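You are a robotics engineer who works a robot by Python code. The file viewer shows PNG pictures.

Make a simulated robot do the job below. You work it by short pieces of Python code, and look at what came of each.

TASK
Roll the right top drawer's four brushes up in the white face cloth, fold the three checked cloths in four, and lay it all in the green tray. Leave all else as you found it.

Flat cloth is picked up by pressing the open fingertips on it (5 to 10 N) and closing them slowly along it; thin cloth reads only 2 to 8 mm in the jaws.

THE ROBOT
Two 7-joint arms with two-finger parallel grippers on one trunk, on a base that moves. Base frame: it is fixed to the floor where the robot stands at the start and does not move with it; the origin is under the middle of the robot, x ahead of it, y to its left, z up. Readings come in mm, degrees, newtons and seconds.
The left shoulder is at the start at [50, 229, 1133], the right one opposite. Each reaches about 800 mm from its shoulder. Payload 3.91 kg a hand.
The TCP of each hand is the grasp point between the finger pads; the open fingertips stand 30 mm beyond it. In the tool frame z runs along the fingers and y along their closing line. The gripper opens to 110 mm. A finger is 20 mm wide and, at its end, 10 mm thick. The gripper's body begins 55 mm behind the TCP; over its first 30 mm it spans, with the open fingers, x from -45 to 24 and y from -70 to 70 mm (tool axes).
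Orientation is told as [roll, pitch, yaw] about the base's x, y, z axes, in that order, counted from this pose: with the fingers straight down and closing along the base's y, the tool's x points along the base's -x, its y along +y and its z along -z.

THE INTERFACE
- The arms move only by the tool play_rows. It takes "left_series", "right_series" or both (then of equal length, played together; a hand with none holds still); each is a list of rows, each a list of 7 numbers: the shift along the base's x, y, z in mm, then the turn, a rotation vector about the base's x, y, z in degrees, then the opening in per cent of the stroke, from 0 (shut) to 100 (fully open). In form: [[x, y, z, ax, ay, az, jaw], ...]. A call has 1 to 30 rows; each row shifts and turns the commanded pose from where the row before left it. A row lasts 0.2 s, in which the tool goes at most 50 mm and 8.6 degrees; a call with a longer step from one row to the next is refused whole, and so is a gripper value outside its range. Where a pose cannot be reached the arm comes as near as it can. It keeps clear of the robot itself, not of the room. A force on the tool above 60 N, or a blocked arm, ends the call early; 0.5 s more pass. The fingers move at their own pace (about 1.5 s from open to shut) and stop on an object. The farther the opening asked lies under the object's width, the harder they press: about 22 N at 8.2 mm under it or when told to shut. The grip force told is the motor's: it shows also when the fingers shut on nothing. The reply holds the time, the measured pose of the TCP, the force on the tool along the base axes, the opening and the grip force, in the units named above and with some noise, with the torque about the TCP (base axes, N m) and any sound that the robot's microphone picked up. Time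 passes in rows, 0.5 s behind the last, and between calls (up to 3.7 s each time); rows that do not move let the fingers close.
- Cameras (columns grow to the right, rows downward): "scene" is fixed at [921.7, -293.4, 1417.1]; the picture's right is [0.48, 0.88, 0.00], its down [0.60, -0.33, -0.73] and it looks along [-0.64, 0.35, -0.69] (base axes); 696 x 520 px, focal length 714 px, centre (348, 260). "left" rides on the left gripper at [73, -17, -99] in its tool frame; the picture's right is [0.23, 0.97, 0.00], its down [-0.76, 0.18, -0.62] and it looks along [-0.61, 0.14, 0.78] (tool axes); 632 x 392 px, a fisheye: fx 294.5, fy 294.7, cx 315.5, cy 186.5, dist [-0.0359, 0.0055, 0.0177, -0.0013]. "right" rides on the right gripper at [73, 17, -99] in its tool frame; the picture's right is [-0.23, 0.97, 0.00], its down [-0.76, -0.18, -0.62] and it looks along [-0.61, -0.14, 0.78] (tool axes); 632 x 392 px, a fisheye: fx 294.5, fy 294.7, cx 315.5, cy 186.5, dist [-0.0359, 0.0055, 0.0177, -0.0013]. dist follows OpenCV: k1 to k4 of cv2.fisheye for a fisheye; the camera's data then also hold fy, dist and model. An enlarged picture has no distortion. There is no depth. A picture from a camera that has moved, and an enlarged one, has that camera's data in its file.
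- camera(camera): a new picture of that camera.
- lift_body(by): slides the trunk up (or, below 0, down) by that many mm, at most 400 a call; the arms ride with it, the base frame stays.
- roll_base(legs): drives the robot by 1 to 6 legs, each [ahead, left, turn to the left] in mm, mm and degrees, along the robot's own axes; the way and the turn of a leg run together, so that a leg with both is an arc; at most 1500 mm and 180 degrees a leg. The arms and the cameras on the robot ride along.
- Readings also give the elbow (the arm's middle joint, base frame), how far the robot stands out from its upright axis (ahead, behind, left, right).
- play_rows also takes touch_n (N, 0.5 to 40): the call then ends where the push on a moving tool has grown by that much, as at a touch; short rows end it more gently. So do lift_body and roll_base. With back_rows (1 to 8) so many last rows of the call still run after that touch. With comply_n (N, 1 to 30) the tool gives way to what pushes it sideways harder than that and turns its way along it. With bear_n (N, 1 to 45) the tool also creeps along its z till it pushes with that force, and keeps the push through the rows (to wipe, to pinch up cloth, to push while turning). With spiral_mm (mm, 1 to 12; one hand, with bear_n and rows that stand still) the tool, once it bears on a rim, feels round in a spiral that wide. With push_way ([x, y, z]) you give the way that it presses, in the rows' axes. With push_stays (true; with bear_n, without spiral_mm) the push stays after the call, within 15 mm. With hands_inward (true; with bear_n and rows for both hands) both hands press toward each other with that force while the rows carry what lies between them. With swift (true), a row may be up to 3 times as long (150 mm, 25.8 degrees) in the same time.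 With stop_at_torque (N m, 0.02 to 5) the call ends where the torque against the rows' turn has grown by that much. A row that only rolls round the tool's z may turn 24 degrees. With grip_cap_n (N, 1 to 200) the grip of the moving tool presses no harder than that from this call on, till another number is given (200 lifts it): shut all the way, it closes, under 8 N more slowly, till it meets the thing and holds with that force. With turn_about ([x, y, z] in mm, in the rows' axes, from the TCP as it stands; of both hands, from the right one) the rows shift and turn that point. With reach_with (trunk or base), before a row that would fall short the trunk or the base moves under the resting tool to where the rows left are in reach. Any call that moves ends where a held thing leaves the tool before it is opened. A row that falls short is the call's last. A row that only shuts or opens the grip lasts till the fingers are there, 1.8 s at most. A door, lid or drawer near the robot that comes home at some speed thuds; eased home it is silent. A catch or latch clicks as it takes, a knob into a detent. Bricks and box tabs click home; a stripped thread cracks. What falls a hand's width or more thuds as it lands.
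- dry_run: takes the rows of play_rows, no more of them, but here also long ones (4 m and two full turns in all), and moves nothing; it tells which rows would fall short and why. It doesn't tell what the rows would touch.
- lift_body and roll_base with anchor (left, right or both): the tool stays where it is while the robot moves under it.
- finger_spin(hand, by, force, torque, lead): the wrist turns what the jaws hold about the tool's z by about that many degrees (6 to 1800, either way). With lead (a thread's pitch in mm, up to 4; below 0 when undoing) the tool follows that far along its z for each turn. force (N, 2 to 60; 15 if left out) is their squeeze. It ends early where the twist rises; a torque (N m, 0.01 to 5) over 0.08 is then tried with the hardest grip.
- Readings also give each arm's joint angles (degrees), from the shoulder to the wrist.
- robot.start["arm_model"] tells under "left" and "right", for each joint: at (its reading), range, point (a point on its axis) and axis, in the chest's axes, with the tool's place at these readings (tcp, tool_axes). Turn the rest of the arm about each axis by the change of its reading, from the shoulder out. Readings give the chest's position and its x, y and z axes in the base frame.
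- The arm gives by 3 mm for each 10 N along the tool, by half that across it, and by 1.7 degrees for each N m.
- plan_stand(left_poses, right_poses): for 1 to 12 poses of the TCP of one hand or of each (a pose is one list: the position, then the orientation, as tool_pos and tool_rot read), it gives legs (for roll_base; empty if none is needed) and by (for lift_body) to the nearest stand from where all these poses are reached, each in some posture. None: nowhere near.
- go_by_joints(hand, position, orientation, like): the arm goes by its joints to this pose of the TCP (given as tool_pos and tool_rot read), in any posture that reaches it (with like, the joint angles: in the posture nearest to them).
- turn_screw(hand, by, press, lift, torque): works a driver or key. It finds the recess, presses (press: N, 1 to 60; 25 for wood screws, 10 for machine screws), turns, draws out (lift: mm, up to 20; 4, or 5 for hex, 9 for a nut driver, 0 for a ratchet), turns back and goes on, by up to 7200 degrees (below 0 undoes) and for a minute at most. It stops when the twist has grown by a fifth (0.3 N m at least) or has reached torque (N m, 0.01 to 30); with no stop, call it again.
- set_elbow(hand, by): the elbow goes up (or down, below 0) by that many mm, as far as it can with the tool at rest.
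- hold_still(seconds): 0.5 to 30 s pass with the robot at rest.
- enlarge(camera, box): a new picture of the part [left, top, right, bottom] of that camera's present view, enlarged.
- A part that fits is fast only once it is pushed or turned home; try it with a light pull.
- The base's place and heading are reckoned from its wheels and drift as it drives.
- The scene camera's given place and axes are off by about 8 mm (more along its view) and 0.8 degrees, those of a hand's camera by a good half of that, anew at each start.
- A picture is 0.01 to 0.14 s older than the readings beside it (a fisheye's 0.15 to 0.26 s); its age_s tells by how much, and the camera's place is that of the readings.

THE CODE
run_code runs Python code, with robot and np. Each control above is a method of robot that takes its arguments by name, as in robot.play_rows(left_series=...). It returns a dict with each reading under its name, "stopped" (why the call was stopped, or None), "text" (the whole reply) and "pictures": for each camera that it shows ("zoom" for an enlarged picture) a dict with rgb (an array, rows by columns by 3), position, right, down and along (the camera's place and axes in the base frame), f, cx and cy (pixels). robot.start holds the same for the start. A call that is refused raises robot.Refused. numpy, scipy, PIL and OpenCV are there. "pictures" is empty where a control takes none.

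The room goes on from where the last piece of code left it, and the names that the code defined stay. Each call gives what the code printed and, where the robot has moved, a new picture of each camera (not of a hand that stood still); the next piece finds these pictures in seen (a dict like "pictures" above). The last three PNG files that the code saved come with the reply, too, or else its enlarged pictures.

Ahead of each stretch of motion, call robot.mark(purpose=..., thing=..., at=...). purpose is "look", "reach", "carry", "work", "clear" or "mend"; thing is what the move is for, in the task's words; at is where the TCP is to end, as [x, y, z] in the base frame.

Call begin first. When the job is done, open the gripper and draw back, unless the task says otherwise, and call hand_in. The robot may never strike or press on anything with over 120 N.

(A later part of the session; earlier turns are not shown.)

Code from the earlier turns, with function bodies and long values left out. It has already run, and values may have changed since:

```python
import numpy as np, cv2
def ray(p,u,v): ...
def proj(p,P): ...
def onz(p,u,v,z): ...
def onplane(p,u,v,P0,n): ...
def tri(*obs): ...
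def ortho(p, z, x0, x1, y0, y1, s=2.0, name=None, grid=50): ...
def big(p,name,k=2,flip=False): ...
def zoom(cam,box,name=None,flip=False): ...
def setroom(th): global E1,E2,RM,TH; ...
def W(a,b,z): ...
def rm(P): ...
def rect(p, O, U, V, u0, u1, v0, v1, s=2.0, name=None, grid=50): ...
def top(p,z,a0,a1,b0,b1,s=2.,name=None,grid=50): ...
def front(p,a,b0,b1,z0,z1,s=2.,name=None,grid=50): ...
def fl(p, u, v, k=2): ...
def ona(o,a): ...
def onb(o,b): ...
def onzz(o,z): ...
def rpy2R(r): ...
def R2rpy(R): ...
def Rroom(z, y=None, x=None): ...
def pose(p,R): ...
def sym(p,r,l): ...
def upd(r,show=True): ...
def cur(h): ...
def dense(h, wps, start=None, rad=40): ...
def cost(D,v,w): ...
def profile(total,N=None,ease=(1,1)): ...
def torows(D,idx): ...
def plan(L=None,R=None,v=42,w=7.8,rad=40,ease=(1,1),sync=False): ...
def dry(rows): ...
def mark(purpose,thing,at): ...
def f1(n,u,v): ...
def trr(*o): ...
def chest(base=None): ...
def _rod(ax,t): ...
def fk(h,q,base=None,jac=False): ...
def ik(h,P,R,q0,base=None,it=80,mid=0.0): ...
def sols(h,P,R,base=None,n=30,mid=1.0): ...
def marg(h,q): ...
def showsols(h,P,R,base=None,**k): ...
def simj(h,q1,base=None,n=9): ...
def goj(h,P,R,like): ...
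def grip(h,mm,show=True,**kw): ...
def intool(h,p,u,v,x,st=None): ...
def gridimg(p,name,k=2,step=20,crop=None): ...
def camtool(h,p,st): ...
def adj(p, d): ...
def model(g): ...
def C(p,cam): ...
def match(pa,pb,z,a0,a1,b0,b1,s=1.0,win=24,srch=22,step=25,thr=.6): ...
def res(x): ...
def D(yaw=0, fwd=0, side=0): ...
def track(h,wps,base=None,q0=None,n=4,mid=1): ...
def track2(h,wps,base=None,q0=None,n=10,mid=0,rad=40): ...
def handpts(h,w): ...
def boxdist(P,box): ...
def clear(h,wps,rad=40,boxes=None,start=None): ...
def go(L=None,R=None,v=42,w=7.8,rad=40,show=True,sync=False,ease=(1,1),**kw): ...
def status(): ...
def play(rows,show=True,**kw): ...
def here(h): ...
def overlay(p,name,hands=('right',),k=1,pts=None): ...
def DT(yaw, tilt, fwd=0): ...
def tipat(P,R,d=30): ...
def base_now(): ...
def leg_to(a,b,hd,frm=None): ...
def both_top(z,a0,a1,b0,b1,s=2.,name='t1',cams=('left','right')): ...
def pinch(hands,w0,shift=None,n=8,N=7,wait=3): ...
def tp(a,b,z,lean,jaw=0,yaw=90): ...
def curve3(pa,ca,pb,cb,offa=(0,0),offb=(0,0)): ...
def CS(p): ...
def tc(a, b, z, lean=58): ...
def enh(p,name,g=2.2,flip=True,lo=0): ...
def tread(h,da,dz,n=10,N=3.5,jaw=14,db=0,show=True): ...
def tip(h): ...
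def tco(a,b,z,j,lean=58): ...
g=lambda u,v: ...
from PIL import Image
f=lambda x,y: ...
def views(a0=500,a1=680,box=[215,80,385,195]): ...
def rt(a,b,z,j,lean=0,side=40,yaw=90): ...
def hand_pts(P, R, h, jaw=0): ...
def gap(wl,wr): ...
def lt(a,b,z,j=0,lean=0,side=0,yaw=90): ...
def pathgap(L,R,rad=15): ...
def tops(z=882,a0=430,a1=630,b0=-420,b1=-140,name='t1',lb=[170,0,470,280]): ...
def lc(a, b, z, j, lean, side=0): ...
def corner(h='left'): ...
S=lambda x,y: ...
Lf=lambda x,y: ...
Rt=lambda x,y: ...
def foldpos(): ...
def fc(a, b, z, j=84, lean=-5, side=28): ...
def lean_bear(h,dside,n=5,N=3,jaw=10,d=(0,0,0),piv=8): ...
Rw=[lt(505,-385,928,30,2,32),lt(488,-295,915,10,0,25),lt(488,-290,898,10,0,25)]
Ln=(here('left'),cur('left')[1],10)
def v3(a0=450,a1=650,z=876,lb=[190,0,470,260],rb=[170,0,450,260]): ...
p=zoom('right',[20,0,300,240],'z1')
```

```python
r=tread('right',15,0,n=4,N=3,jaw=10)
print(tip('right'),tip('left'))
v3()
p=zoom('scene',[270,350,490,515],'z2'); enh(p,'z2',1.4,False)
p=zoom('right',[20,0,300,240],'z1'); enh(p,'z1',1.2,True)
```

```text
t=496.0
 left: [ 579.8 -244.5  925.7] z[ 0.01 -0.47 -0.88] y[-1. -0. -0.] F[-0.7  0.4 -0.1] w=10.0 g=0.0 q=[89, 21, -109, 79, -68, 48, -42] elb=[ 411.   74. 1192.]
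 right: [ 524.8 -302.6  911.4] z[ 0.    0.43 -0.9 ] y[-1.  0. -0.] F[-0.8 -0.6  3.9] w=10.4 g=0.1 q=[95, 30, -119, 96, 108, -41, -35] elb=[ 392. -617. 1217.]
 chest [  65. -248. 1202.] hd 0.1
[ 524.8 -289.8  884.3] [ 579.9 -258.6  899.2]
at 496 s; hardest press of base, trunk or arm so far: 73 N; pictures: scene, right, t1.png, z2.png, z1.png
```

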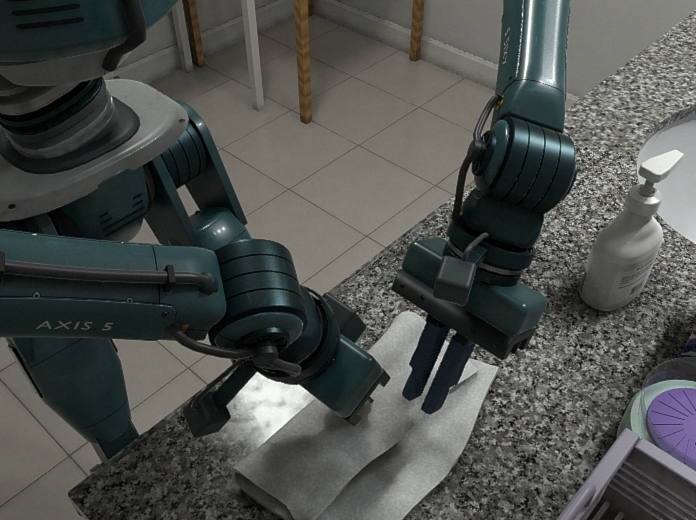

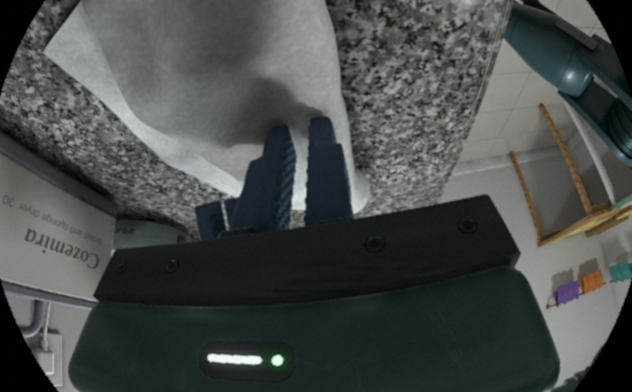

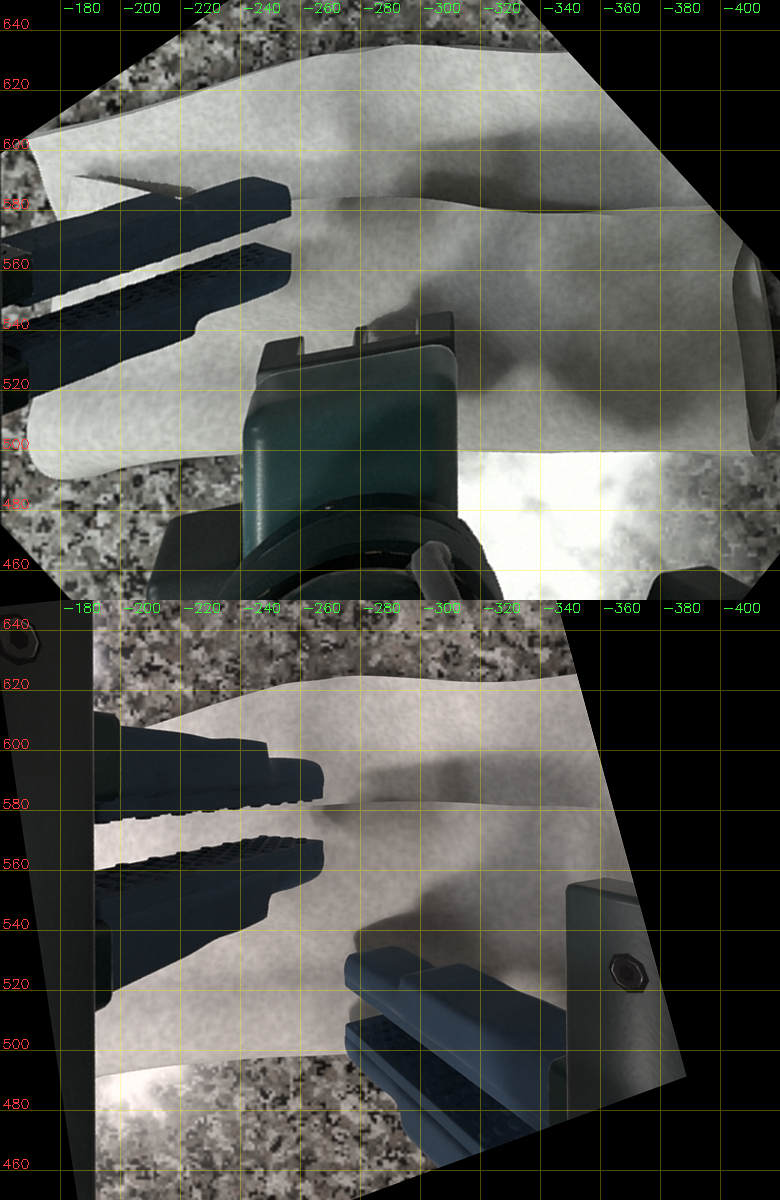

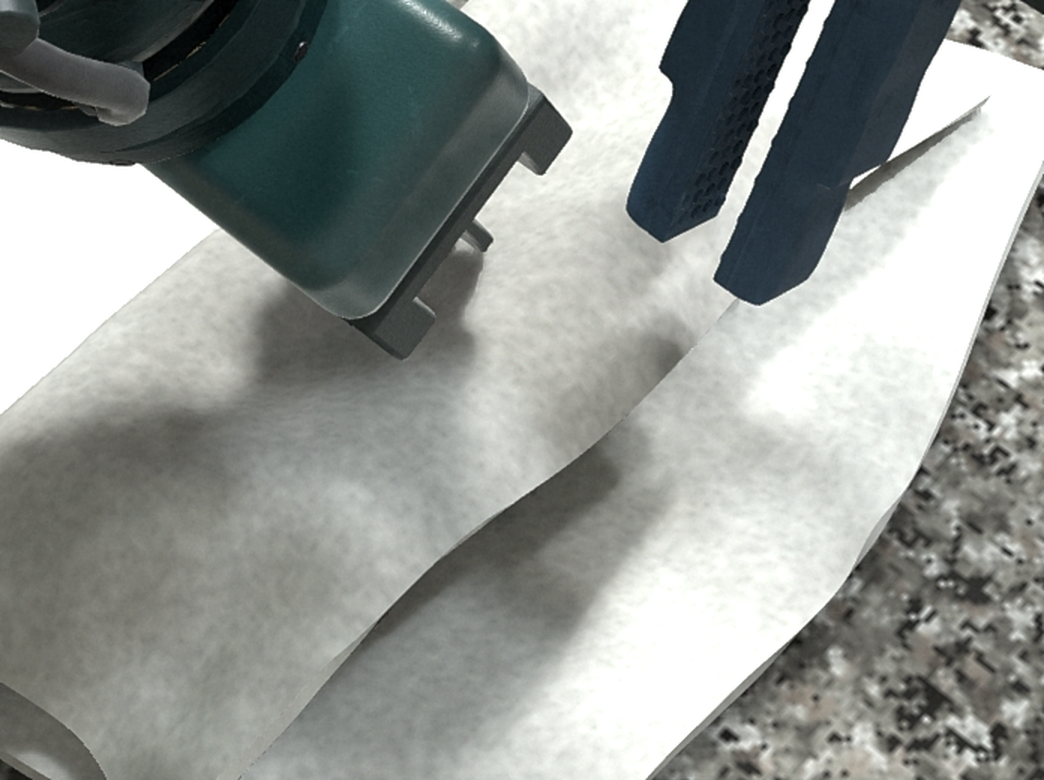

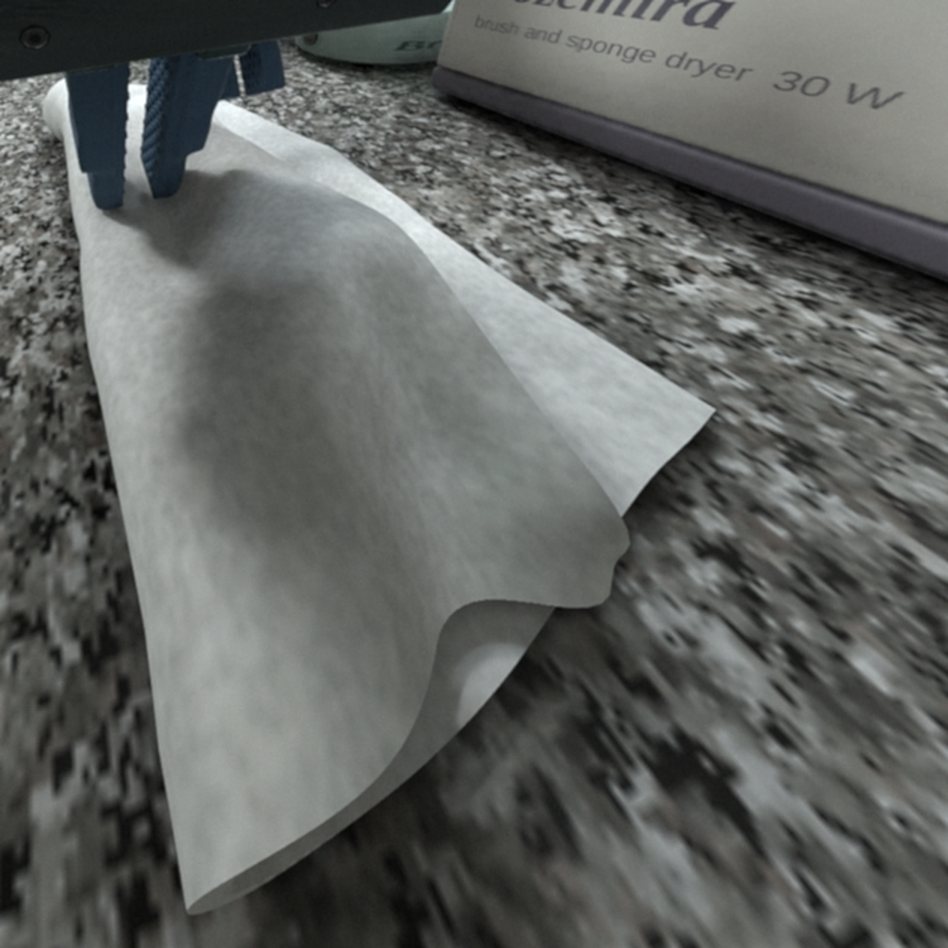

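```python
Rn=(here('right'),cur('right')[1],10)
Lw=[lt(591,-266,895,10,0,-28),lt(593,-268,878,10,0,-28),lt(592,-268,870,10,0,-28),lt(585,-268,869.5,10,0,-28)]
print([gap(w,Rn) for w in Lw], gap((here('left'),cur('left')[1],10),Rn))
```

```text
[16.7, 9.0, 6.9, 5.1] 24.6
at 496 s; hardest press of base, trunk or arm so far: 73 N; pictures: none, as the robot has not moved
```

```python
for b,s in ((-256,-28),(-260,-33),(-266,-36),(-270,-40)):
    print(b,s,[gap(lt(a,b,z,10,0,s),Rn) for a,z in ((591,895),(593,878),(585,870),(548,890))])
```

```text
-256 -28 [24.2, 17.7, 13.3, 17.1]
-260 -33 [33.0, 26.5, 22.2, 14.2]
-266 -36 [31.5, 28.5, 24.2, 10.0]
-270 -40 [30.6, 30.6, 25.5, 8.6]
at 496 s; hardest press of base, trunk or arm so far: 73 N; pictures: none, as the robot has not moved
```

```python
mark('work','face cloth roll (tuck the edge)',(585,-246,894))
Lw=[lt(590,-261,895,10,0,-33),lt(593,-263,879,10,0,-34),lt(591.5,-263,870,10,0,-34),lt(585,-263,869.5,10,0,-34)]
r=go(L=Lw,v=7,rad=4,touch_n=4)
print(tip('right'),tip('left'))
v3()
p=zoom('scene',[270,350,490,515],'z2'); enh(p,'z2',1.4,False)
p=zoom('right',[20,0,300,240],'z1'); enh(p,'z1',1.2,True)
```

```text
t=498.5
 left: [ 585.  -245.2  895.2] z[-0.   -0.56 -0.83] y[-1.  0.  0.] F[-0.4  0.   0.2] w=10.0 g=0.1 q=[82, 22, -106, 75, -65, 45, -51] elb=[ 406.   79. 1155.]
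 right: [ 525.  -302.9  911.2] z[ 0.    0.43 -0.9 ] y[-1.  0. -0.] F[-1.1 -0.   4.3] w=10.4 g=1.0 q=[95, 30, -119, 96, 108, -41, -35] elb=[ 392. -618. 1217.]
 chest [  65. -248. 1202.] hd 0.1
[ 525.  -290.1  884.1] [ 584.9 -262.   870.4]
at 499 s; hardest press of base, trunk or arm so far: 73 N; pictures: scene, left, t1.png, z2.png, z1.png
```

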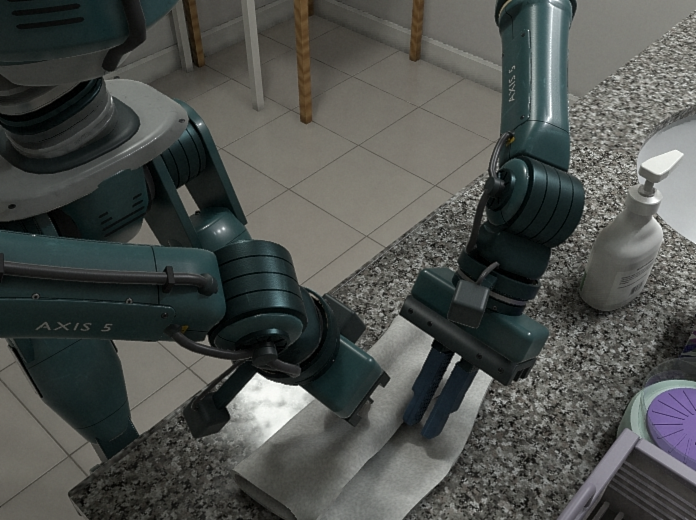

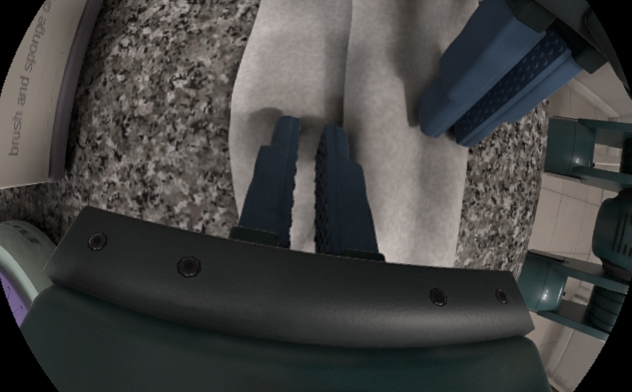

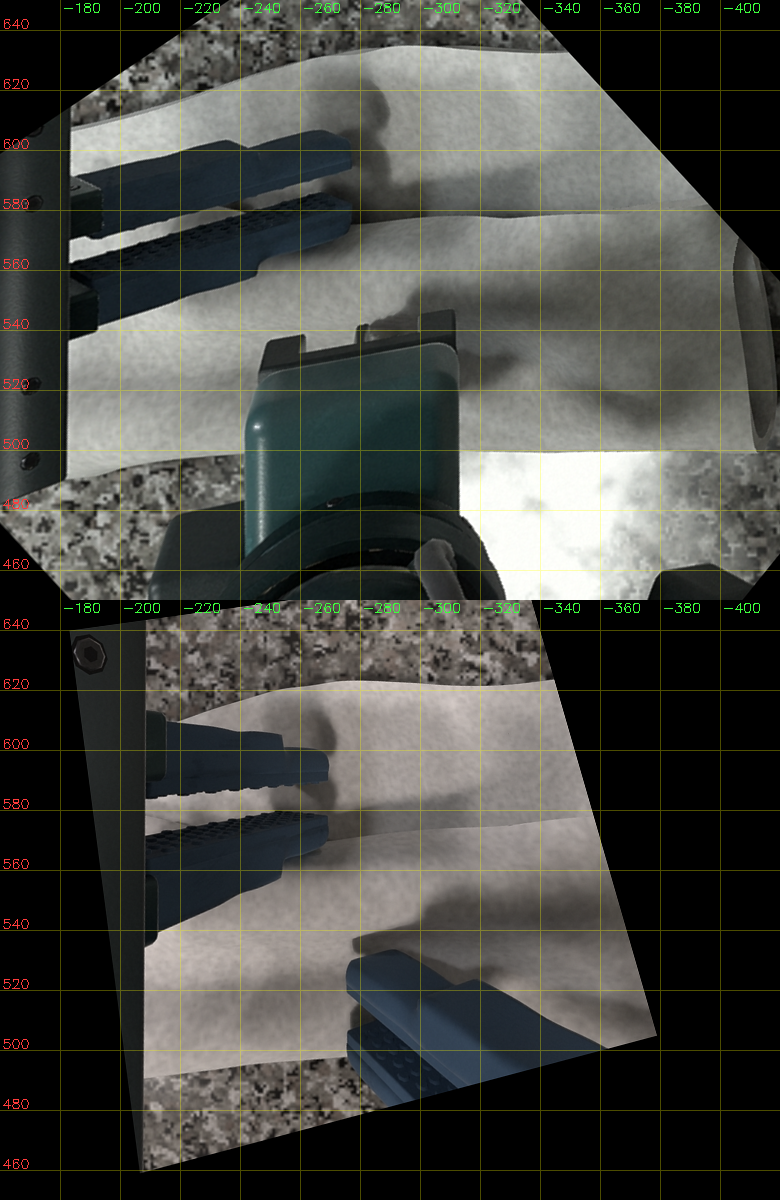

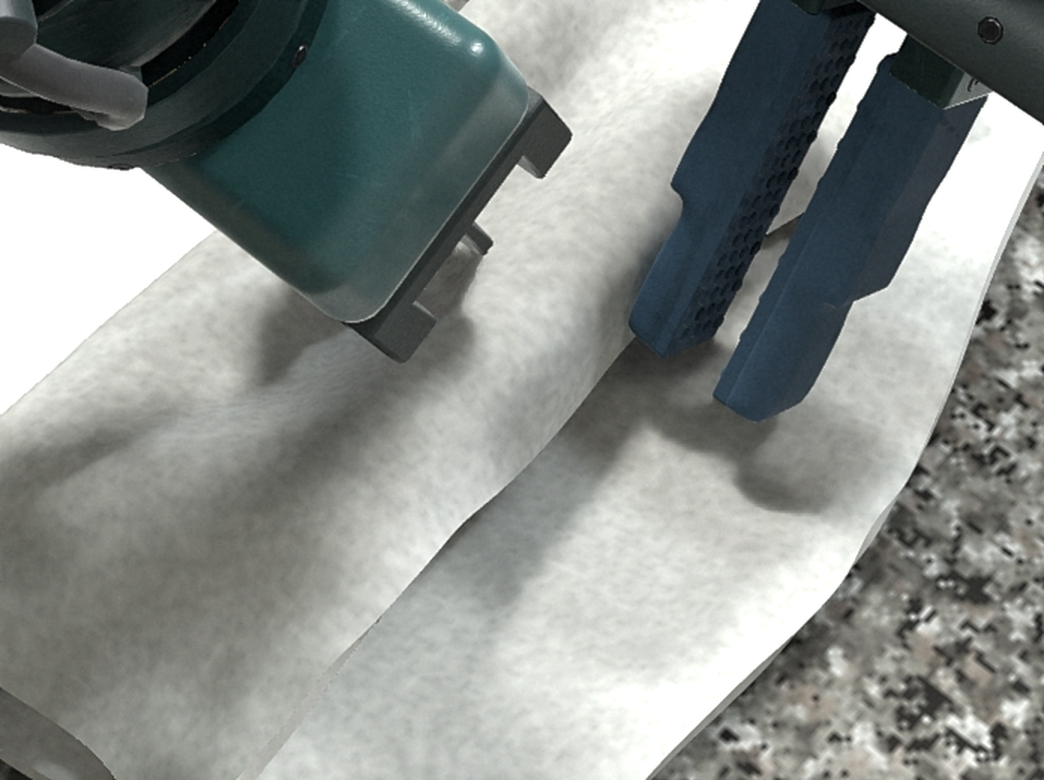

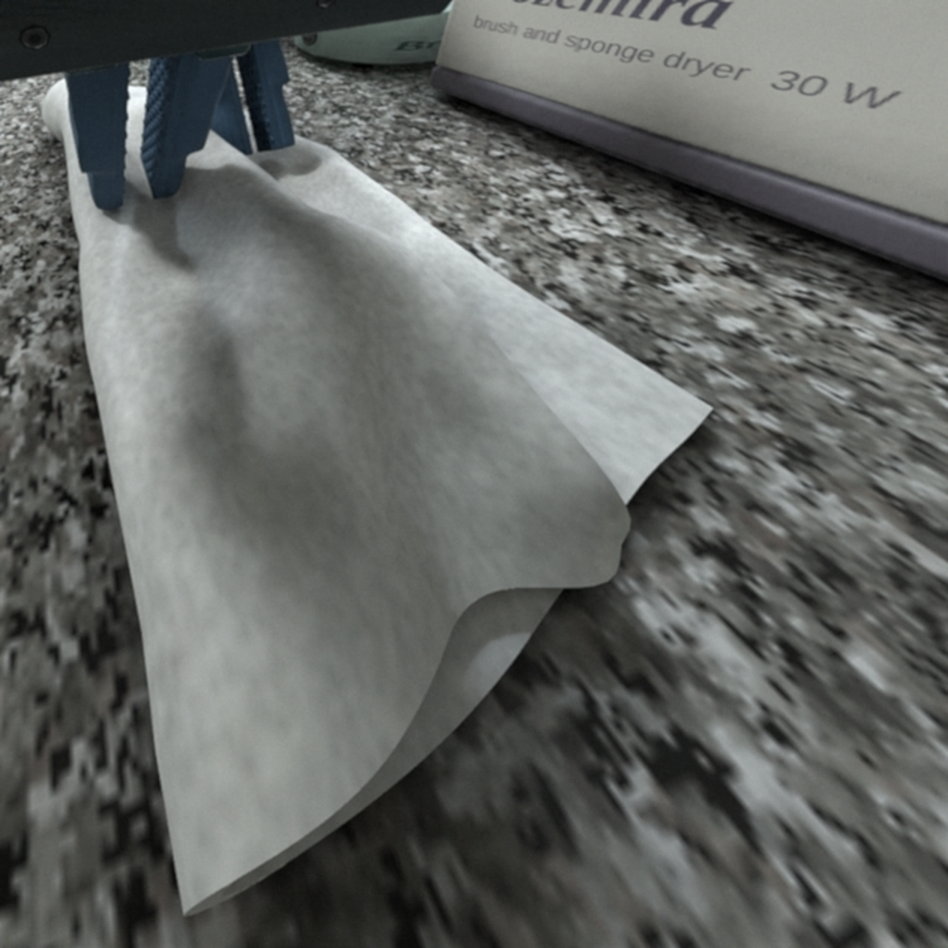

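```python
mark('work','face cloth roll',(533,-302,911))
r=tread('right',8,0,n=2,N=3,jaw=10)
Rn=(here('right'),cur('right')[1],10)
print(tip('right'),tip('left'))
for b,s in ((-246,-30),(-250,-30),(-254,-32)):
    print(b,s,[gap(lt(a,b,z,10,0,s),Rn) for a,z in ((585,900),(548,900),(548,888))])
v3()
p=zoom('scene',[270,350,490,515],'z2'); enh(p,'z2',1.4,False)
p=zoom('left',[240,0,440,170],'z3'); enh(p,'z3',1.2,True)
```

```text
t=499.3
 left: [ 585.4 -245.2  895.2] z[-0.   -0.56 -0.83] y[-1.  0.  0.] F[-0.   0.2  0. ] w=9.9 g=0.1 q=[82, 22, -106, 75, -65, 45, -51] elb=[ 405.   79. 1156.]
 right: [ 532.8 -303.4  911.7] z[-0.    0.43 -0.9 ] y[-1.  0.  0.] F[-0.3  0.1  2.9] w=10.0 g=0.1 q=[94, 30, -118, 94, 109, -42, -37] elb=[ 393. -616. 1214.]
 chest [  65. -248. 1202.] hd 0.1
[ 532.7 -290.6  884.6] [ 585.4 -261.9  870.3]
-246 -30 [34.5, 31.4, 27.2]
-250 -30 [31.5, 28.1, 23.3]
-254 -32 [29.0, 25.2, 19.6]
at 499 s; hardest press of base, trunk or arm so far: 73 N; pictures: scene, right, z1.png, z2.png, z3.png
```

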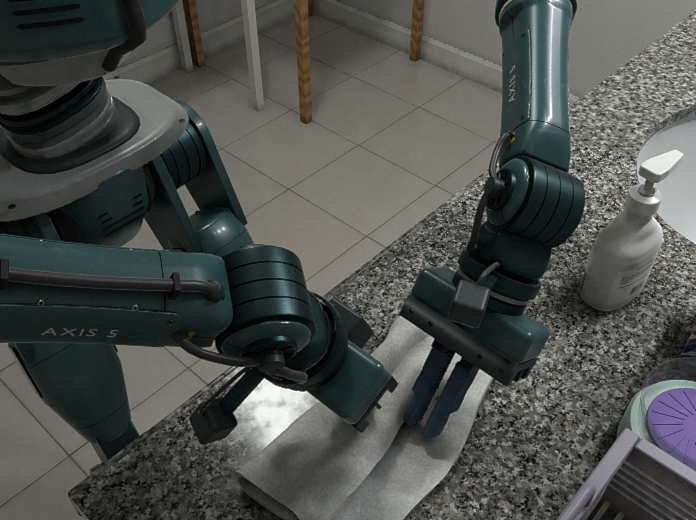

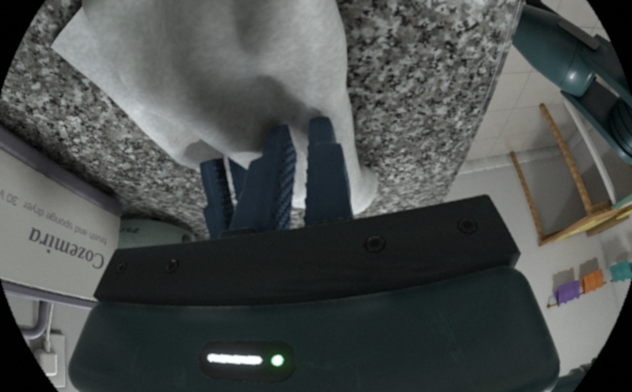

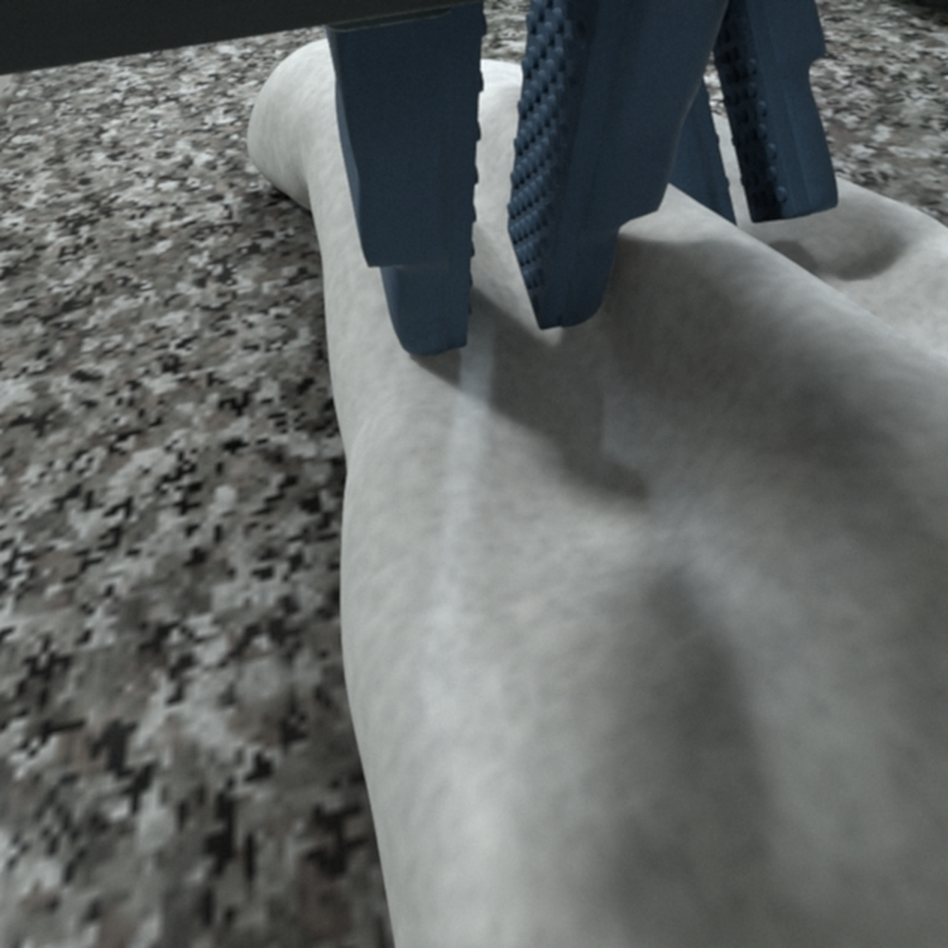

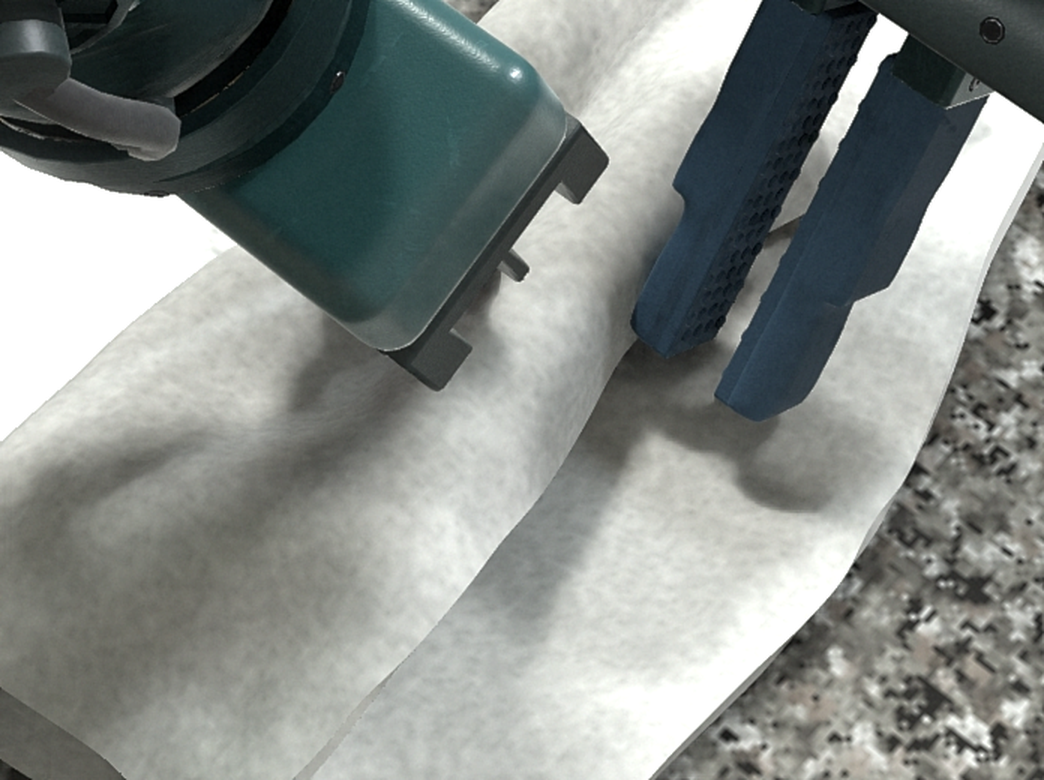

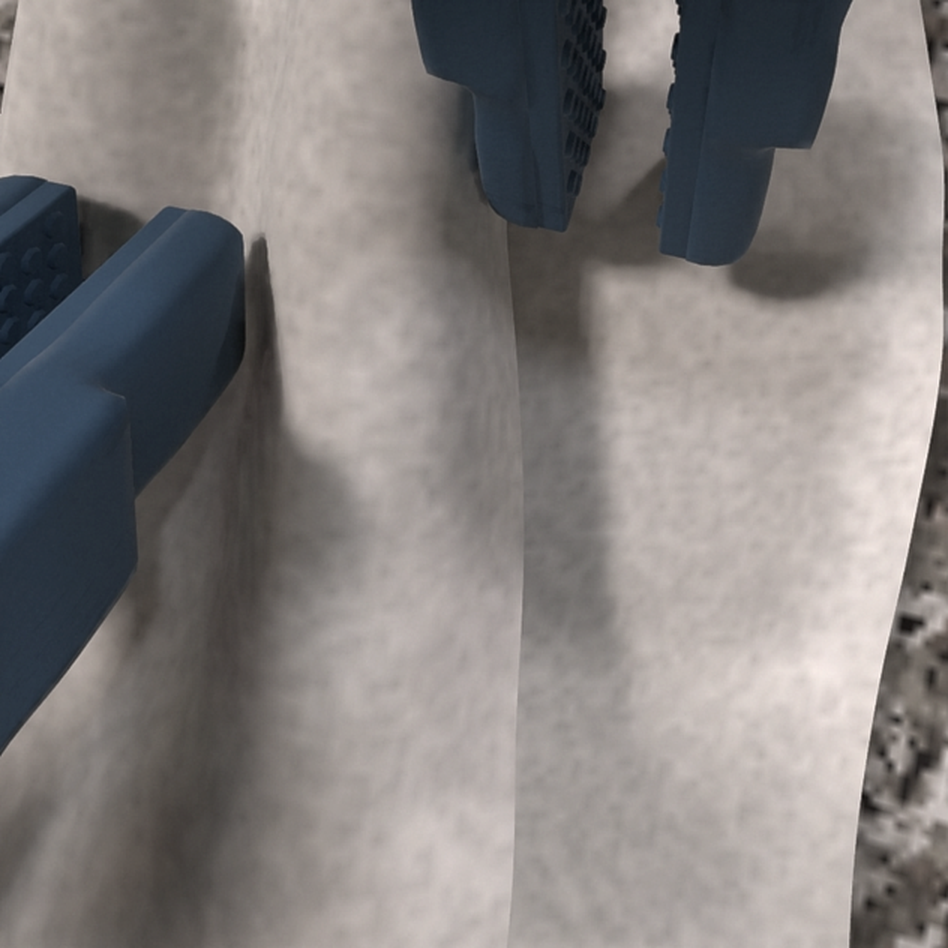

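View t1.png

```text
The path t1.png is not an absolute path, it should start with `/`. Maybe you meant /t1.png?
```

```python
v3(z=868)
p=zoom('right',[20,0,300,240],'z1'); enh(p,'z1',1.3,True)
import os; print(os.getcwd())
```

```text
/workdir/runs/start0
at 499 s; hardest press of base, trunk or arm so far: 73 N; pictures: t1.png, z1.png
```

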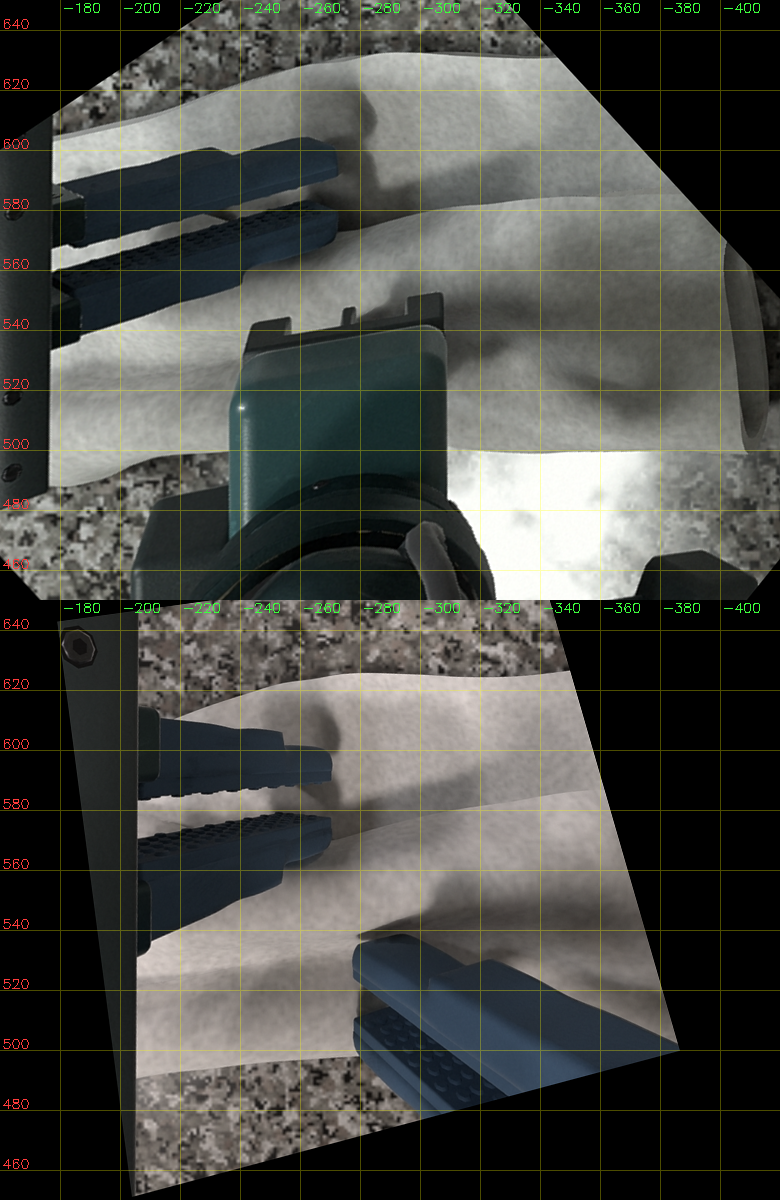

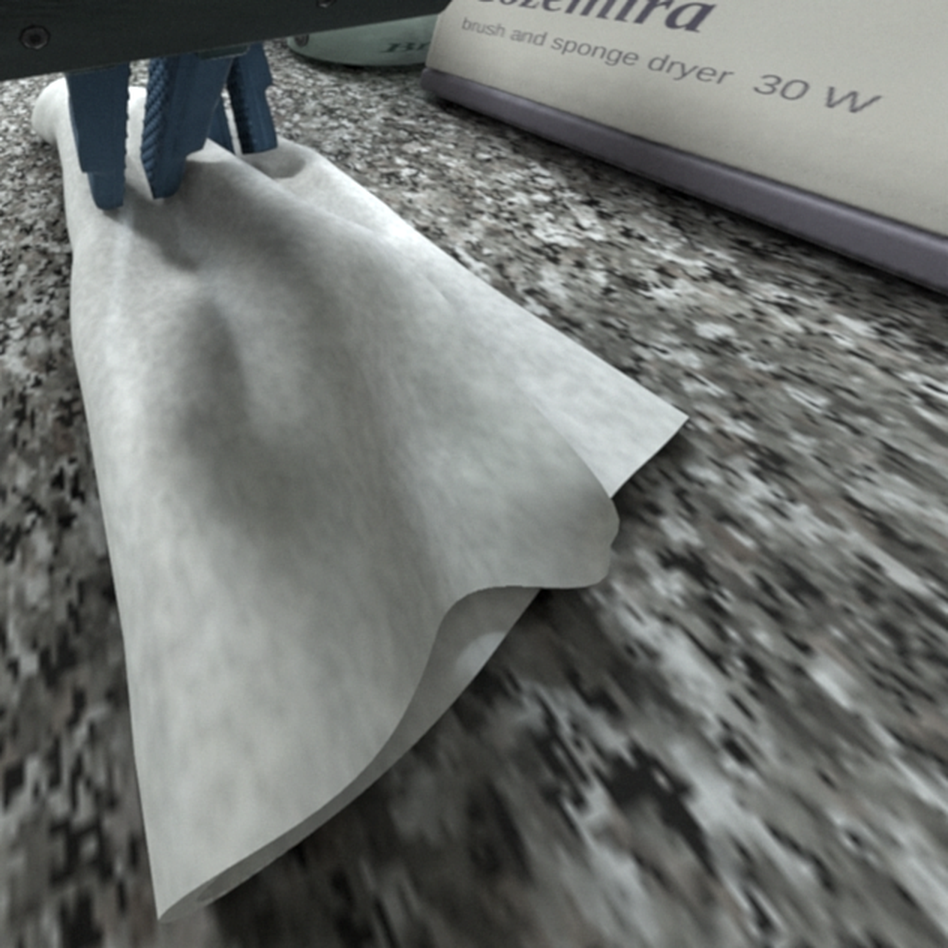

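```python
mark('work','face cloth roll',(547,-302,916))
r=tread('right',14,4,n=5,N=3,jaw=10)
print(tip('right'),tip('left'))
v3(z=872)
p=zoom('scene',[270,350,490,515],'z2'); enh(p,'z2',1.4,False)
p=zoom('right',[20,0,340,260],'z1'); enh(p,'z1',1.3,True)
Image.open('t1.png').save('t1.png')
```

```text
t=500.7
 left: [ 586.7 -244.2  895.2] z[ 0.   -0.56 -0.83] y[-1.  0. -0.] F[ 3.3  2.  -0.8] w=9.2 g=0.0 q=[82, 22, -106, 75, -65, 45, -51] elb=[ 405.   79. 1156.]
 right: [ 545.3 -304.2  911.9] z[-0.    0.42 -0.91] y[-1.  0.  0.] F[-4.2 -1.8  2.8] w=9.2 g=0.1 q=[93, 29, -117, 91, 110, -44, -40] elb=[ 395. -612. 1210.]
 chest [  65. -248. 1202.] hd 0.1
[ 545.2 -291.5  884.7] [ 586.7 -261.   870.3]
at 501 s; hardest press of base, trunk or arm so far: 73 N; pictures: scene, right, z2.png, z1.png, t1.png
```

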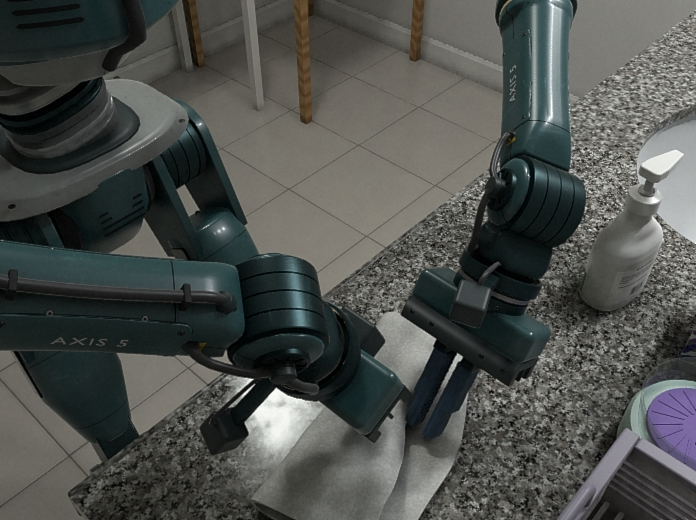

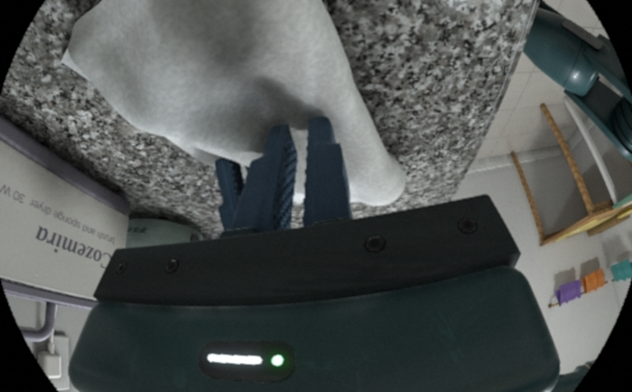

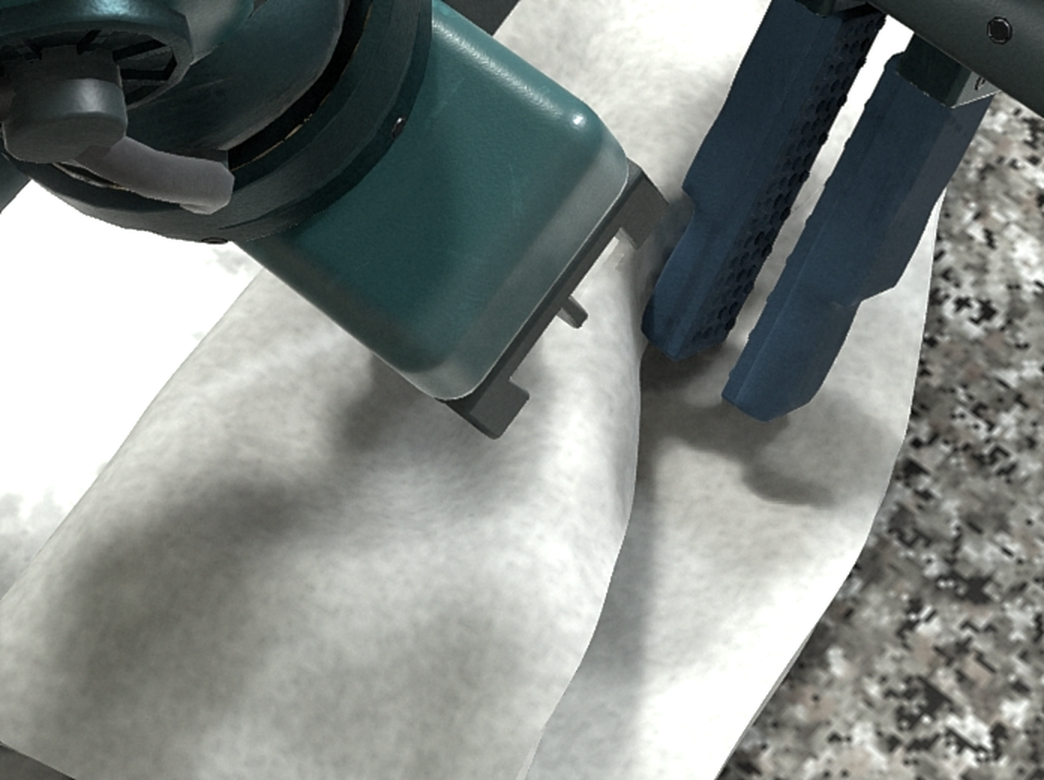

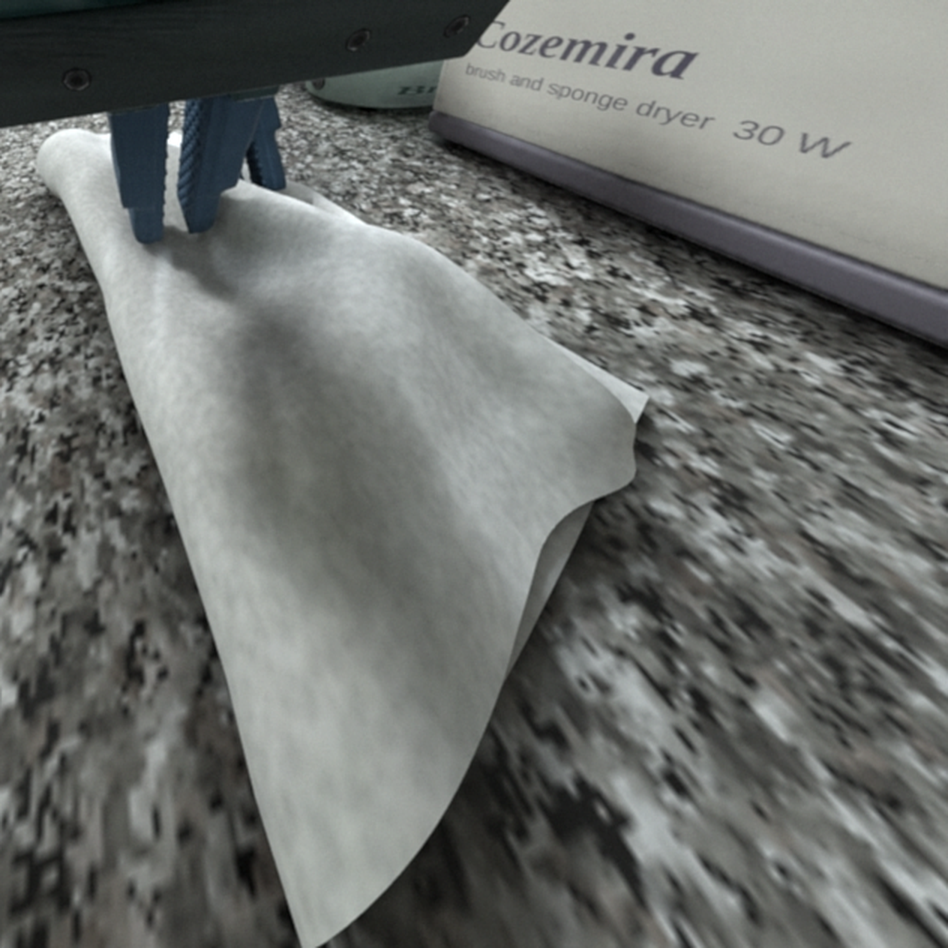

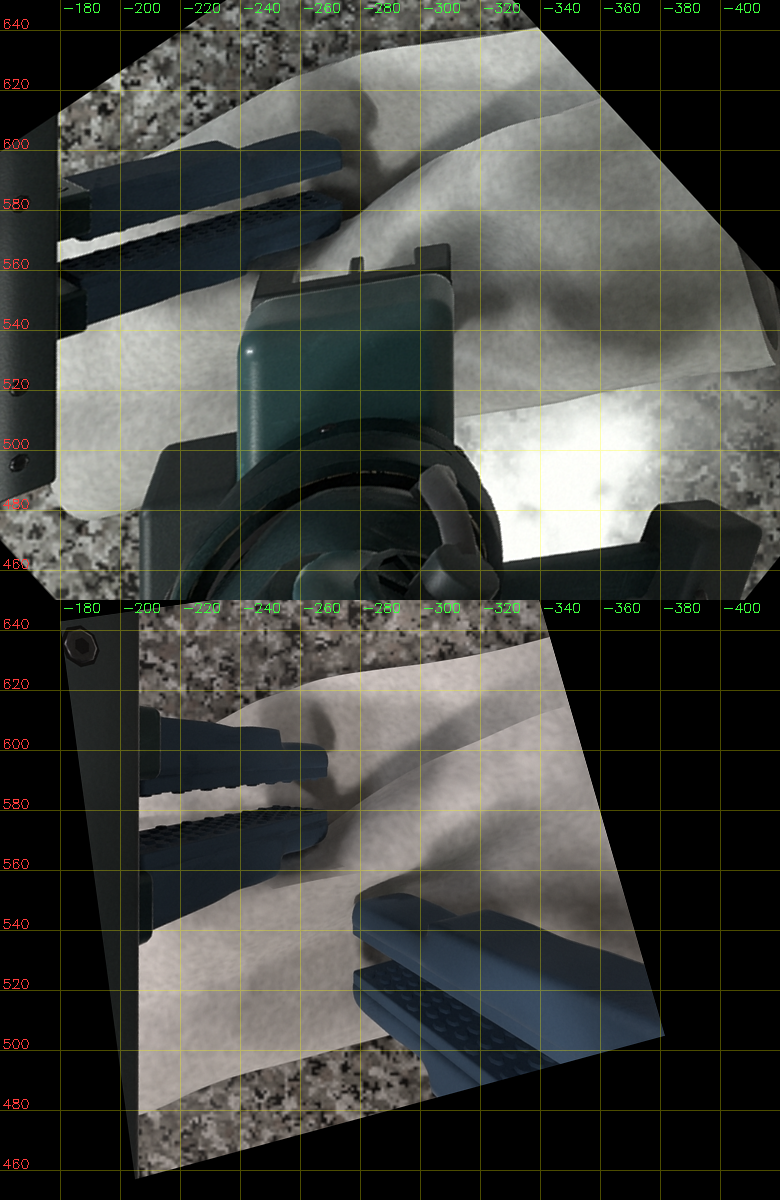

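```python
mark('mend','face cloth roll',(547,-235,914))
Rn=(here('right'),cur('right')[1],10)
Lw=[lt(591,-259,874,10,0,-34),lt(589,-254,906,10,0,-31),lt(548,-249,908,10,0,-30),lt(547,-249,899,10,0,-30)]
print([gap(w,Rn) for w in Lw])
r=go(L=Lw,v=18,rad=10)
v3(z=872,lb=[190,0,470,280])
p=zoom('scene',[250,300,510,495],'z2'); enh(p,'z2',1.3,False)
p=zoom('left',[190,0,430,220],'z3'); enh(p,'z3',1.2,True)
Image.open('t1.png').save('t1.png')
```

```text
[19.4, 30.4, 34.5, 28.9]
t=502.5
 left: [ 546.2 -235.1  924.5] z[-0.01 -0.5  -0.87] y[-1.   -0.    0.01] F[-0.6  0.3  0.2] w=10.0 g=0.1 q=[91, 26, -112, 89, -69, 43, -39] elb=[ 402.   99. 1197.]
 right: [ 546.6 -303.   911. ] z[ 0.    0.42 -0.91] y[-1.  0. -0.] F[-0.1  0.3  0.7] w=10.0 g=0.1 q=[93, 29, -117, 91, 110, -44, -40] elb=[ 395. -611. 1208.]
 chest [  65. -248. 1200.] hd 0.1
at 503 s; hardest press of base, trunk or arm so far: 73 N; pictures: scene, left, z2.png, z3.png, t1.png
```

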